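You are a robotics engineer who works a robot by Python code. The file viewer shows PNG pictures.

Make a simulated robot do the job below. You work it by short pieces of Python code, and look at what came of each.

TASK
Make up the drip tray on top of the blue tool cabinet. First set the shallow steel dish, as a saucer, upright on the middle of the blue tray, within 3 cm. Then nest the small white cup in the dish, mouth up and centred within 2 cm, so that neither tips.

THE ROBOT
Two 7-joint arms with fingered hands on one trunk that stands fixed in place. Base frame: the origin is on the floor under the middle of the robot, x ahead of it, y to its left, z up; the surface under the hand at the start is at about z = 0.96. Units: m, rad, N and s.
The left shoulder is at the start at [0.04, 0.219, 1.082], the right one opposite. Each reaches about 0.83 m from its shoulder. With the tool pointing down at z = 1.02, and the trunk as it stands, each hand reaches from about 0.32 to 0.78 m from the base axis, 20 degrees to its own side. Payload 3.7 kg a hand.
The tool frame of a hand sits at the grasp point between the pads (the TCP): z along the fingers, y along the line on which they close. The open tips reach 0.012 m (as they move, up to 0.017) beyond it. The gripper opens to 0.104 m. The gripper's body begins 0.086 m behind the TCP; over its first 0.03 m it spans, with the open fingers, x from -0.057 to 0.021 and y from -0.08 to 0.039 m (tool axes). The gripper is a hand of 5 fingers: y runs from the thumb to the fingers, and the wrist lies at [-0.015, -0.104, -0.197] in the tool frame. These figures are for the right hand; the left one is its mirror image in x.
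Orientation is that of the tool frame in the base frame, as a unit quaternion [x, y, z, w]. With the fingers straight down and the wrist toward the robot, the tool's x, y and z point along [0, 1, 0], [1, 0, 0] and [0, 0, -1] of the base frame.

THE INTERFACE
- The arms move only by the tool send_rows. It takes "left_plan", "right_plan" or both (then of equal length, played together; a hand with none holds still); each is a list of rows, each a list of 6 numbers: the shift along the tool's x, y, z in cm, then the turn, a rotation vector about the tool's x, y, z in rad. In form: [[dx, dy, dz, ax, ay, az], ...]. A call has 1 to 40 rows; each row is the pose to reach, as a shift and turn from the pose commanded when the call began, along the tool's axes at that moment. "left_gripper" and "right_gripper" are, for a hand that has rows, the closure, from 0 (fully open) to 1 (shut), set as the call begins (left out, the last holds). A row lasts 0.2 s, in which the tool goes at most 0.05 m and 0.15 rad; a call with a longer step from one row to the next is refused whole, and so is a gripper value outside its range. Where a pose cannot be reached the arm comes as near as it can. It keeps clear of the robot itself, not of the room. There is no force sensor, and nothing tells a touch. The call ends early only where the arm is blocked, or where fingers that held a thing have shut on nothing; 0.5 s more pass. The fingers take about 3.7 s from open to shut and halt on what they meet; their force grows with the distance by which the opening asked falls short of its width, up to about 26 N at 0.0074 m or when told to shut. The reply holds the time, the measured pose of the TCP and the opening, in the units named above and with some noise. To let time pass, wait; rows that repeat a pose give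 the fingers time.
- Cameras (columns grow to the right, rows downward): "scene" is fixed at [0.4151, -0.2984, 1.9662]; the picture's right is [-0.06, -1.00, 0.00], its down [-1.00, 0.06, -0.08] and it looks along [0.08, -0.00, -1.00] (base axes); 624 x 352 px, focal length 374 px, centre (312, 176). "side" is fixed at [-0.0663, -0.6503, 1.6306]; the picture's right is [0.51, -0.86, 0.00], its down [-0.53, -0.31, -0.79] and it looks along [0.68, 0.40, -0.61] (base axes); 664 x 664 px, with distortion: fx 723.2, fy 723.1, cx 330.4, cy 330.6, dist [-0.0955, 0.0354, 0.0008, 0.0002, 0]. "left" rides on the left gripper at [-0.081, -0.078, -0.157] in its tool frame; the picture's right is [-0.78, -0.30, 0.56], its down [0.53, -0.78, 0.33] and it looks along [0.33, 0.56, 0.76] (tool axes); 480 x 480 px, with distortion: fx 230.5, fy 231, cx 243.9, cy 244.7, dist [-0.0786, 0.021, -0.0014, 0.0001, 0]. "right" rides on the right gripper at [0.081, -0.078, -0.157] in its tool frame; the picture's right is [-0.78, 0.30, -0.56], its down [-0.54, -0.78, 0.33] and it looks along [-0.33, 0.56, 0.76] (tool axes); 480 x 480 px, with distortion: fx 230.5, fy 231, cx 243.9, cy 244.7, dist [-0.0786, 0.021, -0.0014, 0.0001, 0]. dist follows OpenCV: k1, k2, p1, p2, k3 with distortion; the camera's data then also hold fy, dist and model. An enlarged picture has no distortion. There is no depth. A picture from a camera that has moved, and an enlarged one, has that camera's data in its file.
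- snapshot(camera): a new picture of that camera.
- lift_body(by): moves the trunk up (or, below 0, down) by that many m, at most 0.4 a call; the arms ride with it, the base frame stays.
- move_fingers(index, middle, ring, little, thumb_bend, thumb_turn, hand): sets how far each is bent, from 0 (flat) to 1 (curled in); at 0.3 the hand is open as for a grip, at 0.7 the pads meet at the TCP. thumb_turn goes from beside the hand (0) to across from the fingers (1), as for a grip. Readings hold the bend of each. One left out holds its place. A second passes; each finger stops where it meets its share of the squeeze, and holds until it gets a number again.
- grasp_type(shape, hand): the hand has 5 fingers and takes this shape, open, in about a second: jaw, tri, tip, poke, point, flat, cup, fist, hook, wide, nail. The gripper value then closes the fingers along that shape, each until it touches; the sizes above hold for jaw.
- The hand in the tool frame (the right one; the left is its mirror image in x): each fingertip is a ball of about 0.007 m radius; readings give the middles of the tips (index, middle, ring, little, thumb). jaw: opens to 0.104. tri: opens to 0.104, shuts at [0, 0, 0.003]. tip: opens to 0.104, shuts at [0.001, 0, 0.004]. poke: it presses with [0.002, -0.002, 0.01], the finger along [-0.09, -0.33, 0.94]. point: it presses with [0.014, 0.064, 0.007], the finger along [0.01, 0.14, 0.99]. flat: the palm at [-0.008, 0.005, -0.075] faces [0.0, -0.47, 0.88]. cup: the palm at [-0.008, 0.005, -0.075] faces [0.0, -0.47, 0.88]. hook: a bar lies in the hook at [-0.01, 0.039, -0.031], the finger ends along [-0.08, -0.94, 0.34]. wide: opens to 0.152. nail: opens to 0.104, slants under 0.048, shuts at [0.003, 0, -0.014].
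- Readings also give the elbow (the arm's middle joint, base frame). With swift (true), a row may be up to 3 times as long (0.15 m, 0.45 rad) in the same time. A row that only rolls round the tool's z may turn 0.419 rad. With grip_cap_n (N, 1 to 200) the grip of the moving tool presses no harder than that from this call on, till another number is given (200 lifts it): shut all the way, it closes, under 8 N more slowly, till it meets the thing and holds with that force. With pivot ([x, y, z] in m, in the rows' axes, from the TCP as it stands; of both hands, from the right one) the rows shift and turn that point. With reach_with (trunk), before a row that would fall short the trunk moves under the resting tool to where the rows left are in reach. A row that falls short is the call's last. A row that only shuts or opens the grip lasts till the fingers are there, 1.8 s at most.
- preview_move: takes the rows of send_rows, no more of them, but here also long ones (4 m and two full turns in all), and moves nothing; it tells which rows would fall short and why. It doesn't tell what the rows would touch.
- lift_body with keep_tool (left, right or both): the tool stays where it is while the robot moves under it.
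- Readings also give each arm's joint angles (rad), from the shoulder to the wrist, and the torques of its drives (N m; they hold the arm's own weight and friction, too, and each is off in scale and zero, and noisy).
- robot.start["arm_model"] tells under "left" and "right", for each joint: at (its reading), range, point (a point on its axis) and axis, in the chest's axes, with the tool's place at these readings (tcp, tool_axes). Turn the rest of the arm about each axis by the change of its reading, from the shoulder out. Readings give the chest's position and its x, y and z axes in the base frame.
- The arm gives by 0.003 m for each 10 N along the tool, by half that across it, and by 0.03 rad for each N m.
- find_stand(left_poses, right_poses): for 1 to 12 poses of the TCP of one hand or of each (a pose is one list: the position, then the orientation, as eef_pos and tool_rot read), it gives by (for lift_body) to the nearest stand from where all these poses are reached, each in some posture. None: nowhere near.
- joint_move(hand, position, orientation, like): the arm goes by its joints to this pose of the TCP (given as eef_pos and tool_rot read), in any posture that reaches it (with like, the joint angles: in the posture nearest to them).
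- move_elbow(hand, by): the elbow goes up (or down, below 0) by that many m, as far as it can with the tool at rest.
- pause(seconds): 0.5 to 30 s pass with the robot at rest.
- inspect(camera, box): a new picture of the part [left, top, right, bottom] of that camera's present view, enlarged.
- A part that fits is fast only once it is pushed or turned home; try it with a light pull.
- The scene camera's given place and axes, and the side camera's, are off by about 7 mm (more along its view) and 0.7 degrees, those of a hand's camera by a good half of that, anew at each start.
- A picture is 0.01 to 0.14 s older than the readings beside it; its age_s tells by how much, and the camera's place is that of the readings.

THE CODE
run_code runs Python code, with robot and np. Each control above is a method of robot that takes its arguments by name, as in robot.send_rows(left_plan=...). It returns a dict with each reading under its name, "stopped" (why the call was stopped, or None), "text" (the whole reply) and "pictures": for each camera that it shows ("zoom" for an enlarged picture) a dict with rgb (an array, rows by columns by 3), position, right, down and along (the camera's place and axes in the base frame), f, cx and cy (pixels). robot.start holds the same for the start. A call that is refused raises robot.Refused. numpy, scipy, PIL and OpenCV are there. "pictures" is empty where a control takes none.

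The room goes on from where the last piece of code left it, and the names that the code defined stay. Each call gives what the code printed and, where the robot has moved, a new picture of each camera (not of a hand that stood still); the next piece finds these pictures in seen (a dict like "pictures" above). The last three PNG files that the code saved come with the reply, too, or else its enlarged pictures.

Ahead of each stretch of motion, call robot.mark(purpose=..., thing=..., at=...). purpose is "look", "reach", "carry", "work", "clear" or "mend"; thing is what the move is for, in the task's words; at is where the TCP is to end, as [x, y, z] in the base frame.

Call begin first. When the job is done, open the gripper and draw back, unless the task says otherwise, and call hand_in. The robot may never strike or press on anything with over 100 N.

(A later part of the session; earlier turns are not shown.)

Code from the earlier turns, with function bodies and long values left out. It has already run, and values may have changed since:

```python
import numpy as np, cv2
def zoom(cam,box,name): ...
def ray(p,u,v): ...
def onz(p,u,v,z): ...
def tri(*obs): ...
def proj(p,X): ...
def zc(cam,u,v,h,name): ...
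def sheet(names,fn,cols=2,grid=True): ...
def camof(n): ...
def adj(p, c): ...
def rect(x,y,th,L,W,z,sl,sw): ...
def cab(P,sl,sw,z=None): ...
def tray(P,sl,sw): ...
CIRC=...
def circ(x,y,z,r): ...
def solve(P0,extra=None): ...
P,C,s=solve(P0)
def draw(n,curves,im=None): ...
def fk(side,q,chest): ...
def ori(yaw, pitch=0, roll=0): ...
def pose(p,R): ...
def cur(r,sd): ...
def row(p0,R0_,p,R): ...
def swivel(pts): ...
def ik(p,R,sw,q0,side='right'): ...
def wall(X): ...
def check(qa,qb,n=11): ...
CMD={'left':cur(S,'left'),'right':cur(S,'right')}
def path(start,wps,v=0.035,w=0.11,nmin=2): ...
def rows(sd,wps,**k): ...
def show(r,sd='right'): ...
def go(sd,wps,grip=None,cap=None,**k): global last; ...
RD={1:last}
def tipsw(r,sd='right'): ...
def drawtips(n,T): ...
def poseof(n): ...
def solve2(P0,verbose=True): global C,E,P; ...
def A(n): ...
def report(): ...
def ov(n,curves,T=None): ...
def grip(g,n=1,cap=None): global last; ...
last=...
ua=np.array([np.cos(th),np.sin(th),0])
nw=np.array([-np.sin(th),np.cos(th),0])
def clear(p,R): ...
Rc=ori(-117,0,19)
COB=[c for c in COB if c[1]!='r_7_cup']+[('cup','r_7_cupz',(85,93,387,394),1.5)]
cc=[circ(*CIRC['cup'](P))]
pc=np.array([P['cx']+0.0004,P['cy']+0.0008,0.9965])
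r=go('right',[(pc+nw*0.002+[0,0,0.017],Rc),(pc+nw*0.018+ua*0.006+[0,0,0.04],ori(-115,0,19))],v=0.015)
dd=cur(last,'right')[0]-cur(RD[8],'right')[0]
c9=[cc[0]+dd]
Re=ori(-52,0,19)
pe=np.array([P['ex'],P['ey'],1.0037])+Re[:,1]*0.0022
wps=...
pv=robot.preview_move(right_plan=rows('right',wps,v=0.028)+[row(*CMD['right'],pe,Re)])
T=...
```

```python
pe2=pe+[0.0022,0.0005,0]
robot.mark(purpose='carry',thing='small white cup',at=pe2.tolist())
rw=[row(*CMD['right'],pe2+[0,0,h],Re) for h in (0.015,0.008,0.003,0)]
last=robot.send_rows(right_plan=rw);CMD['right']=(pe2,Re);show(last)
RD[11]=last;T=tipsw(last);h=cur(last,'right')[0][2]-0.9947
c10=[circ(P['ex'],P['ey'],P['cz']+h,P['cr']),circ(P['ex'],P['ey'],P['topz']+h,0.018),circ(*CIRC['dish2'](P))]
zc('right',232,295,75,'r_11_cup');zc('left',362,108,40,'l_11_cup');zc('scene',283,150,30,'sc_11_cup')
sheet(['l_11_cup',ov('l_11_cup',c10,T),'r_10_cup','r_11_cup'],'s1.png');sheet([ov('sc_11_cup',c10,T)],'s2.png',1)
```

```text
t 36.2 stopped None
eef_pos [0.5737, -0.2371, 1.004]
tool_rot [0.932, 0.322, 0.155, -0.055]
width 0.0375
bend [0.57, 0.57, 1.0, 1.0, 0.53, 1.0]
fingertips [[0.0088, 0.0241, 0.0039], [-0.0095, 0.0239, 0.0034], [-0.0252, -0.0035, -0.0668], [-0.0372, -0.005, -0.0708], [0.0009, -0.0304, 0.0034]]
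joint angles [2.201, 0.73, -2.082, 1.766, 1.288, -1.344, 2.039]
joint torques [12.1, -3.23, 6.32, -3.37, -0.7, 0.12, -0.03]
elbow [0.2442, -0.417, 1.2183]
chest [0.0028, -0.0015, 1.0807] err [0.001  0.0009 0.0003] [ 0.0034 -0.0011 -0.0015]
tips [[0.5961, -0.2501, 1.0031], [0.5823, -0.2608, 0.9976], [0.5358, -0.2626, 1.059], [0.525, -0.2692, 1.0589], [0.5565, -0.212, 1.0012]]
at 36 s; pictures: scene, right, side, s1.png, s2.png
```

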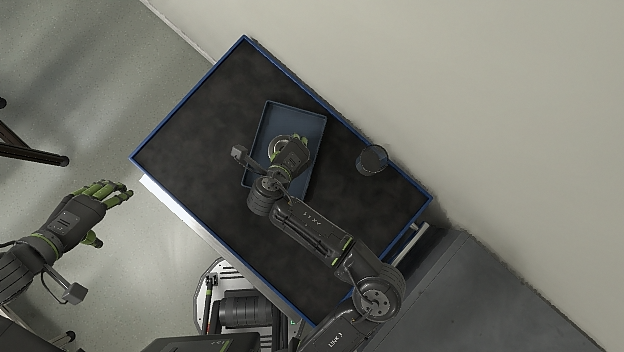

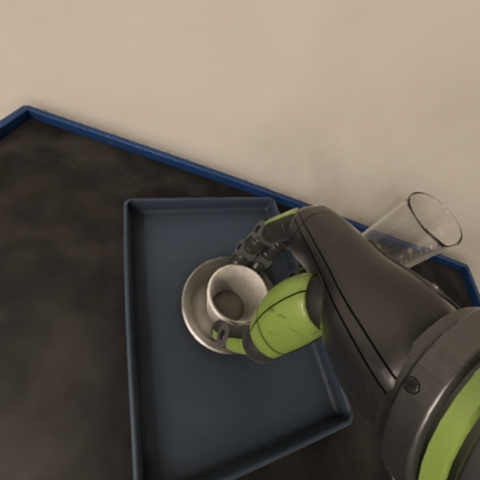

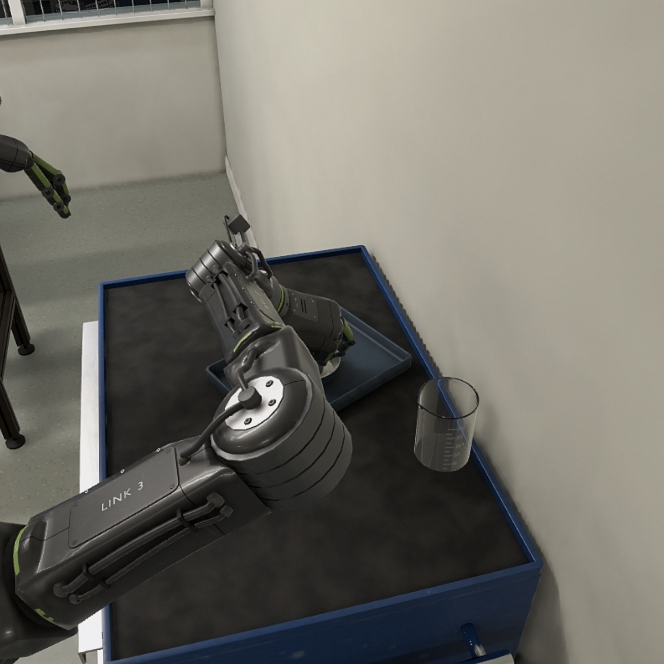

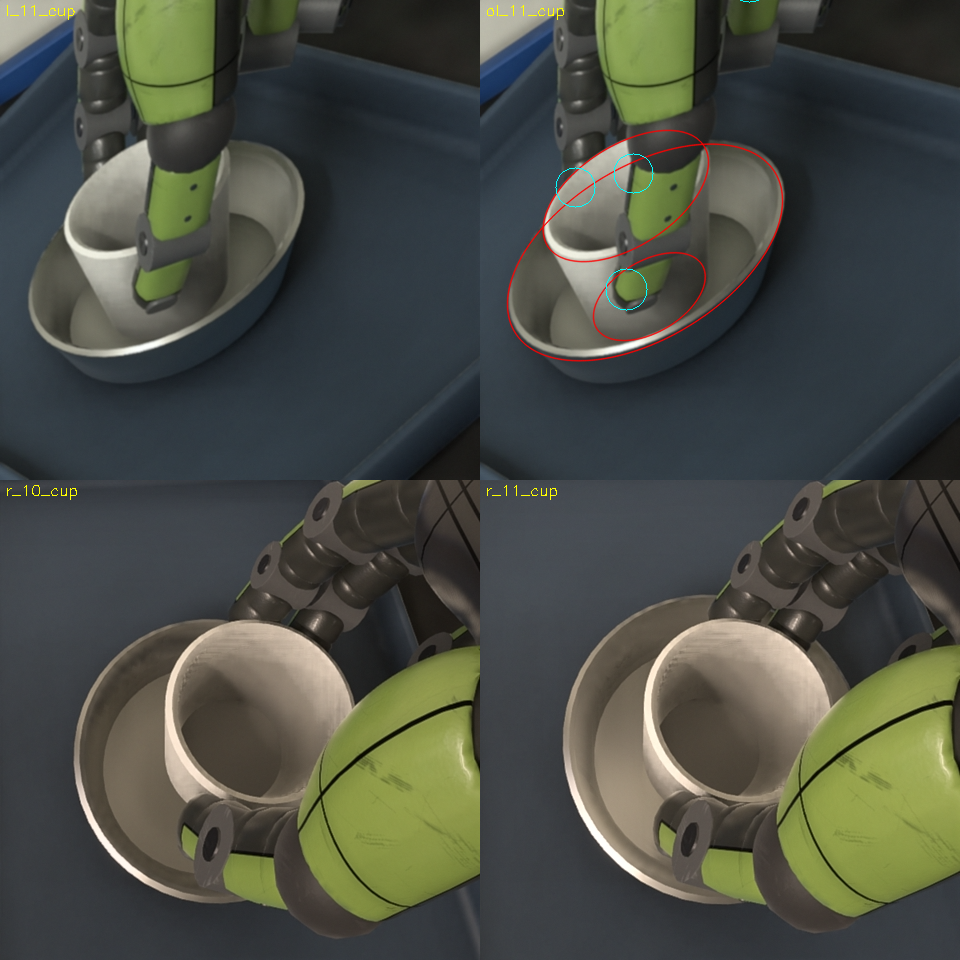

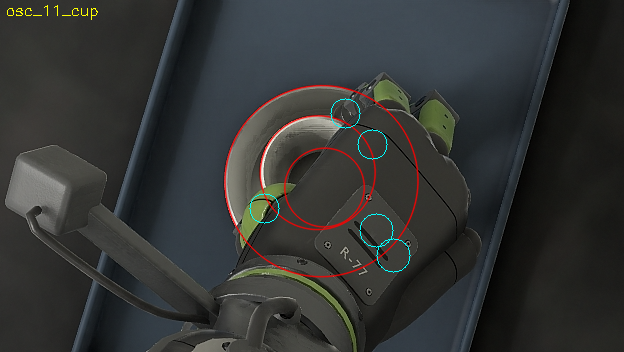

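```python
pend=np.array([0.40,-0.33,1.15]);Rend=ori(-52,0,15)
robot.mark(purpose='clear',thing='small white cup',at=pend.tolist())
r=grip(0.42)
if r['right_width']>0.054:
    r=go('right',[(pe2-Re[:,1]*0.002+[0,0,0.012],Re),(pe2-Re[:,1]*0.002+[0,0,0.036],Re)],v=0.016)
    wps=[(pe2+[-0.03,-0.015,0.075],Re),(pend,Rend)]
    pv=robot.preview_move(right_plan=rows('right',wps));print(pv['text'])
    if pv['text'].startswith('every'): go('right',wps,grip=0.0)
zc('scene',284,152,60,'sc_12_all');zc('side',310,360,55,'sd_12_all');zc('left',362,112,45,'l_12_all');zc('scene',284,151,30,'sc_12_z')
sheet(['sc_12_all','sc_12_z'],'s1.png');sheet(['sd_12_all','l_12_all'],'s2.png')
```

```text
t 37.5 stopped None
eef_pos [0.5735, -0.2369, 1.004]
tool_rot [0.932, 0.322, 0.155, -0.055]
width 0.0626
bend [0.46, 0.47, 0.97, 0.97, 0.45, 0.99]
fingertips [[0.0073, 0.0377, 0.0044], [-0.007, 0.0372, 0.0036], [-0.0252, -0.0068, -0.058], [-0.036, -0.0084, -0.0628], [-0.0002, -0.039, 0.0038]]
joint angles [2.199, 0.73, -2.082, 1.765, 1.288, -1.344, 2.039]
joint torques [12.55, -3.34, 6.2, -3.2, -0.73, 0.03, -0.03]
elbow [0.2442, -0.417, 1.2183]
chest [0.0027, -0.0014, 1.0807] err [0.0008 0.0011 0.0003] [ 0.0034 -0.0011 -0.0015]
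tips [[0.6033, -0.2614, 1.0021], [0.5922, -0.2695, 0.9982], [0.5358, -0.258, 1.0507], [0.5256, -0.264, 1.0517], [0.5502, -0.2056, 1.0004]]
t 38.5 stopped None
eef_pos [0.5717, -0.2363, 1.0401]
tool_rot [0.932, 0.322, 0.155, -0.055]
width 0.0628
bend [0.46, 0.47, 0.95, 0.96, 0.45, 0.99]
fingertips [[0.0073, 0.0377, 0.0044], [-0.007, 0.0372, 0.0036], [-0.0251, -0.007, -0.0557], [-0.035, -0.0079, -0.0623], [-0.0002, -0.039, 0.0038]]
joint angles [2.244, 0.723, -2.037, 1.724, 1.347, -1.396, 1.972]
joint torques [12.43, -3.93, 6.53, -3.27, -0.69, 0.05, -0.04]
elbow [0.2428, -0.4108, 1.2306]
chest [0.0026, -0.0014, 1.0807] err [0.0002 0.0001 0.0004] [ 0.0034 -0.0011 -0.0015]
tips [[0.6015, -0.2608, 1.0382], [0.5904, -0.2689, 1.0343], [0.5346, -0.2567, 1.0847], [0.525, -0.2631, 1.0877], [0.5484, -0.205, 1.0365]]
every row is in reach
right fingertips at the last pose, as now bent (base frame): [[0.43, -0.355, 1.148], [0.418, -0.363, 1.144], [0.365, -0.348, 1.198], [0.355, -0.355, 1.201], [0.377, -0.299, 1.147]]
t 40.9 stopped None
eef_pos [0.3994, -0.3295, 1.1491]
tool_rot [0.937, 0.324, 0.125, -0.042]
width 0.0975
bend [0.31, 0.3, 0.95, 0.96, 0.34, 0.97]
fingertips [[0.0085, 0.0571, 0.0031], [-0.0085, 0.0589, 0.0045], [-0.0251, -0.007, -0.0557], [-0.035, -0.0079, -0.0623], [0.0015, -0.0598, 0.0013]]
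joint angles [2.688, 1.124, -1.941, 2.028, 1.567, -1.826, 1.716]
joint torques [6.18, -8.68, 4.96, -3.88, -0.62, 0.22, -0.08]
elbow [0.117, -0.4965, 1.2162]
chest [0.0007, 0.0002, 1.0825] err [-0.0006  0.0005 -0.0009] [-0.0016  0.0027 -0.0028]
tips [[0.4417, -0.3688, 1.1485], [0.4302, -0.3802, 1.1427], [0.3645, -0.3479, 1.1963], [0.3551, -0.3541, 1.2001], [0.3639, -0.2814, 1.1481]]
at 41 s; pictures: scene, right, side, s1.png, s2.png
```

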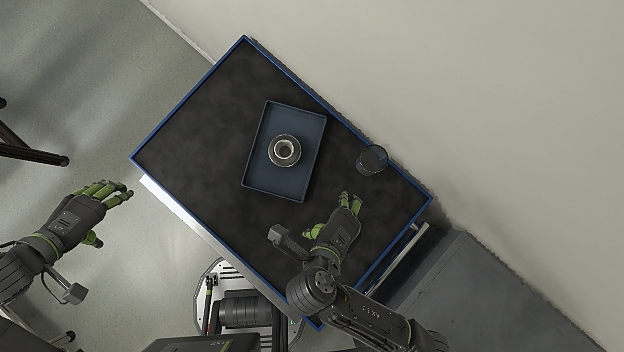

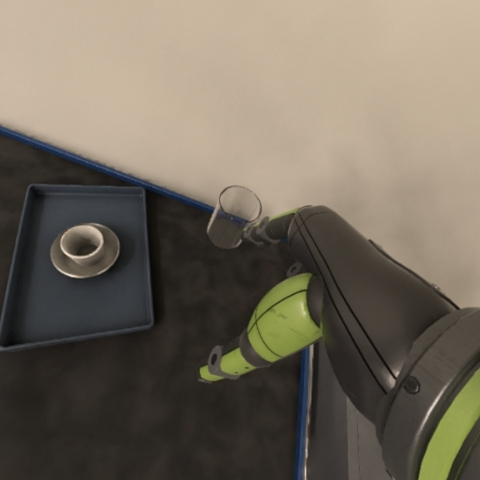

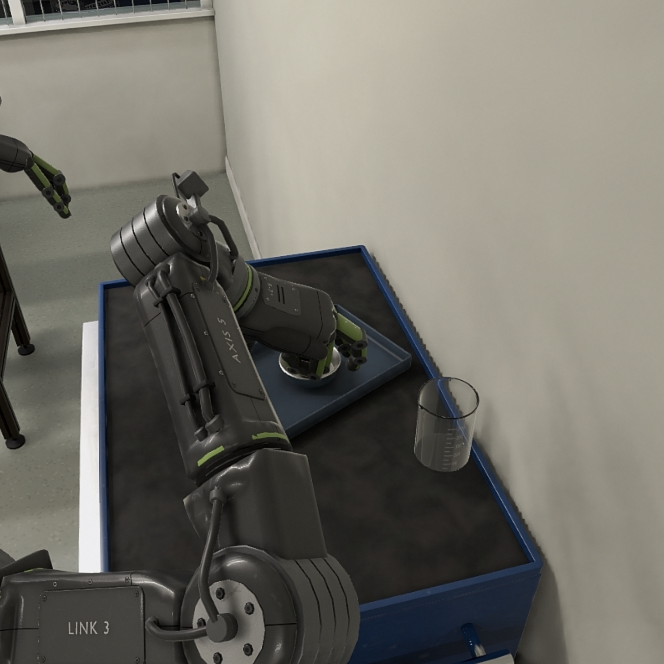

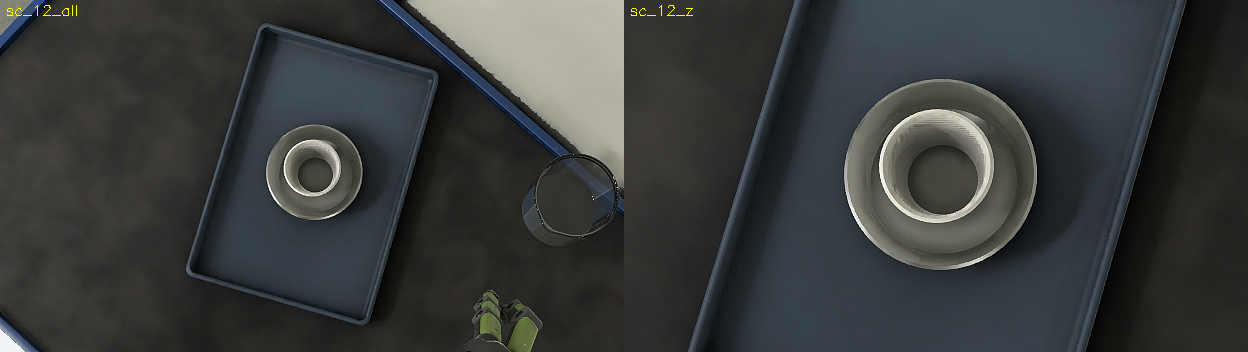

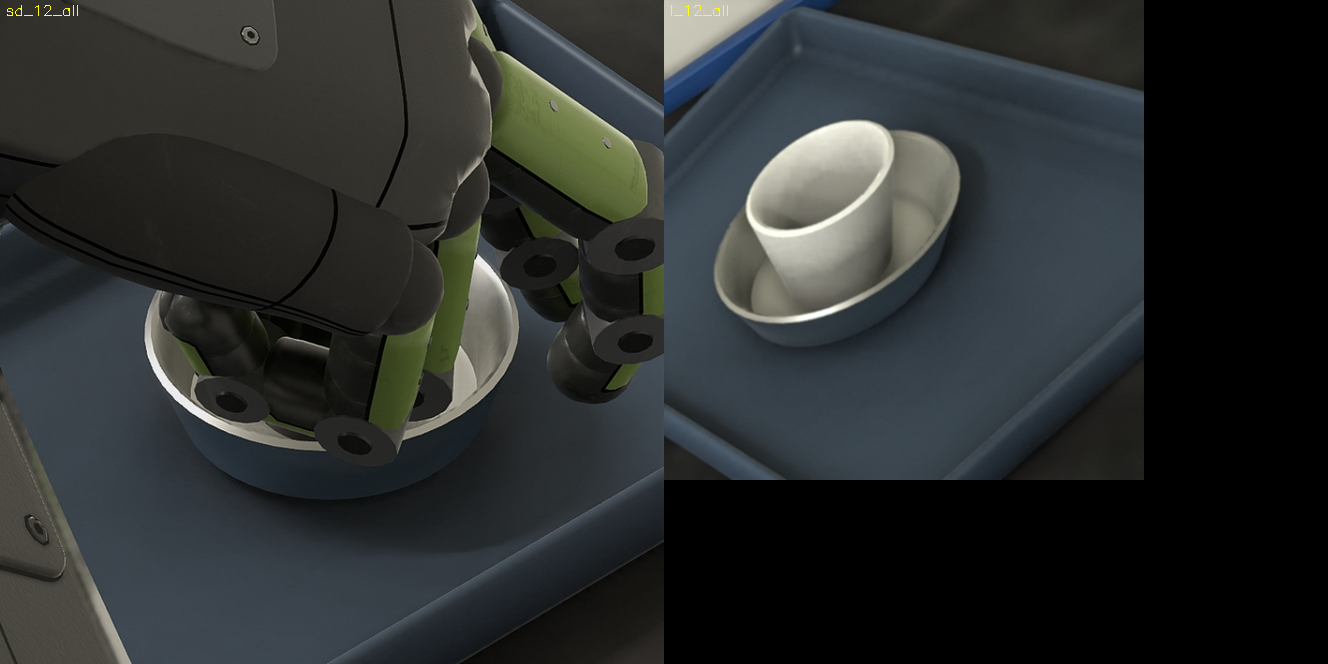

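```python
cu=tri((A('sc_12_z'),936.5-624,166),(A('l_12_all'),820-664,178));di=tri((A('sc_12_z'),941-624,174.5),(A('l_12_all'),837-664,227))
print(cu,di)
print('dish-tray',np.hypot(di[0][0]-P['trx'],di[0][1]-P['try_']),'cup-dish',np.linalg.norm((cu[0]-di[0])[:2]))
zc('right',85,250,50,'r_12_all');zc('scene',372,160,30,'sc_12_beak')
sheet(['r_12_all'],'s1.png',1);sheet(['sc_beak','sc_12_beak'],'s2.png')
```

```text
(array([ 0.5687, -0.2375,  1.0124]), [0.0006417569684823997, 0.0006417569684824408]) (array([ 0.568 , -0.2381,  0.9892]), [0.001324670160916478, 0.0013246701609166069])
dish-tray 0.0028514829235085568 cup-dish 0.0009633012195290939
at 44 s; pictures: s1.png, s2.png
```

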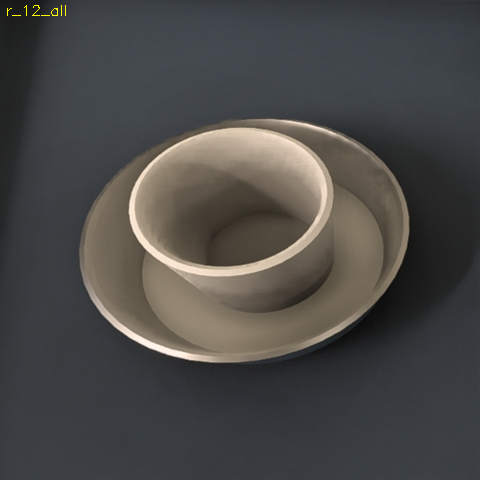

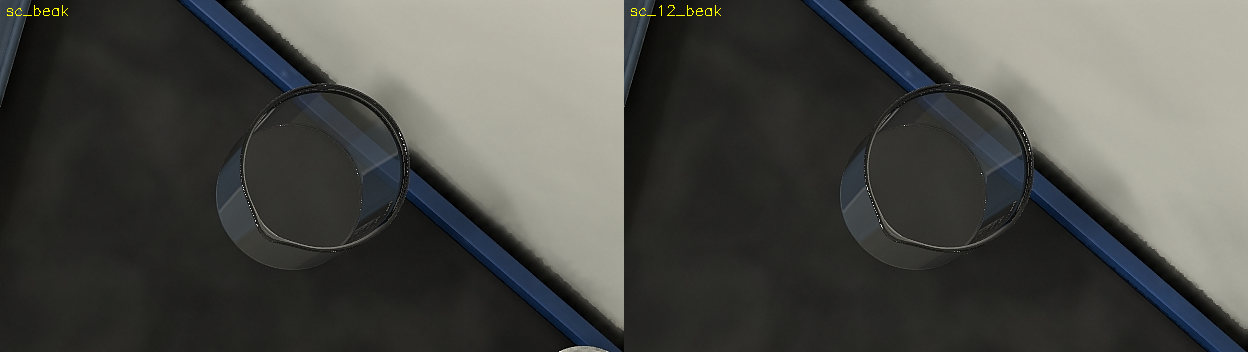

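Request:
hand_in()

```text
Handed in.
```

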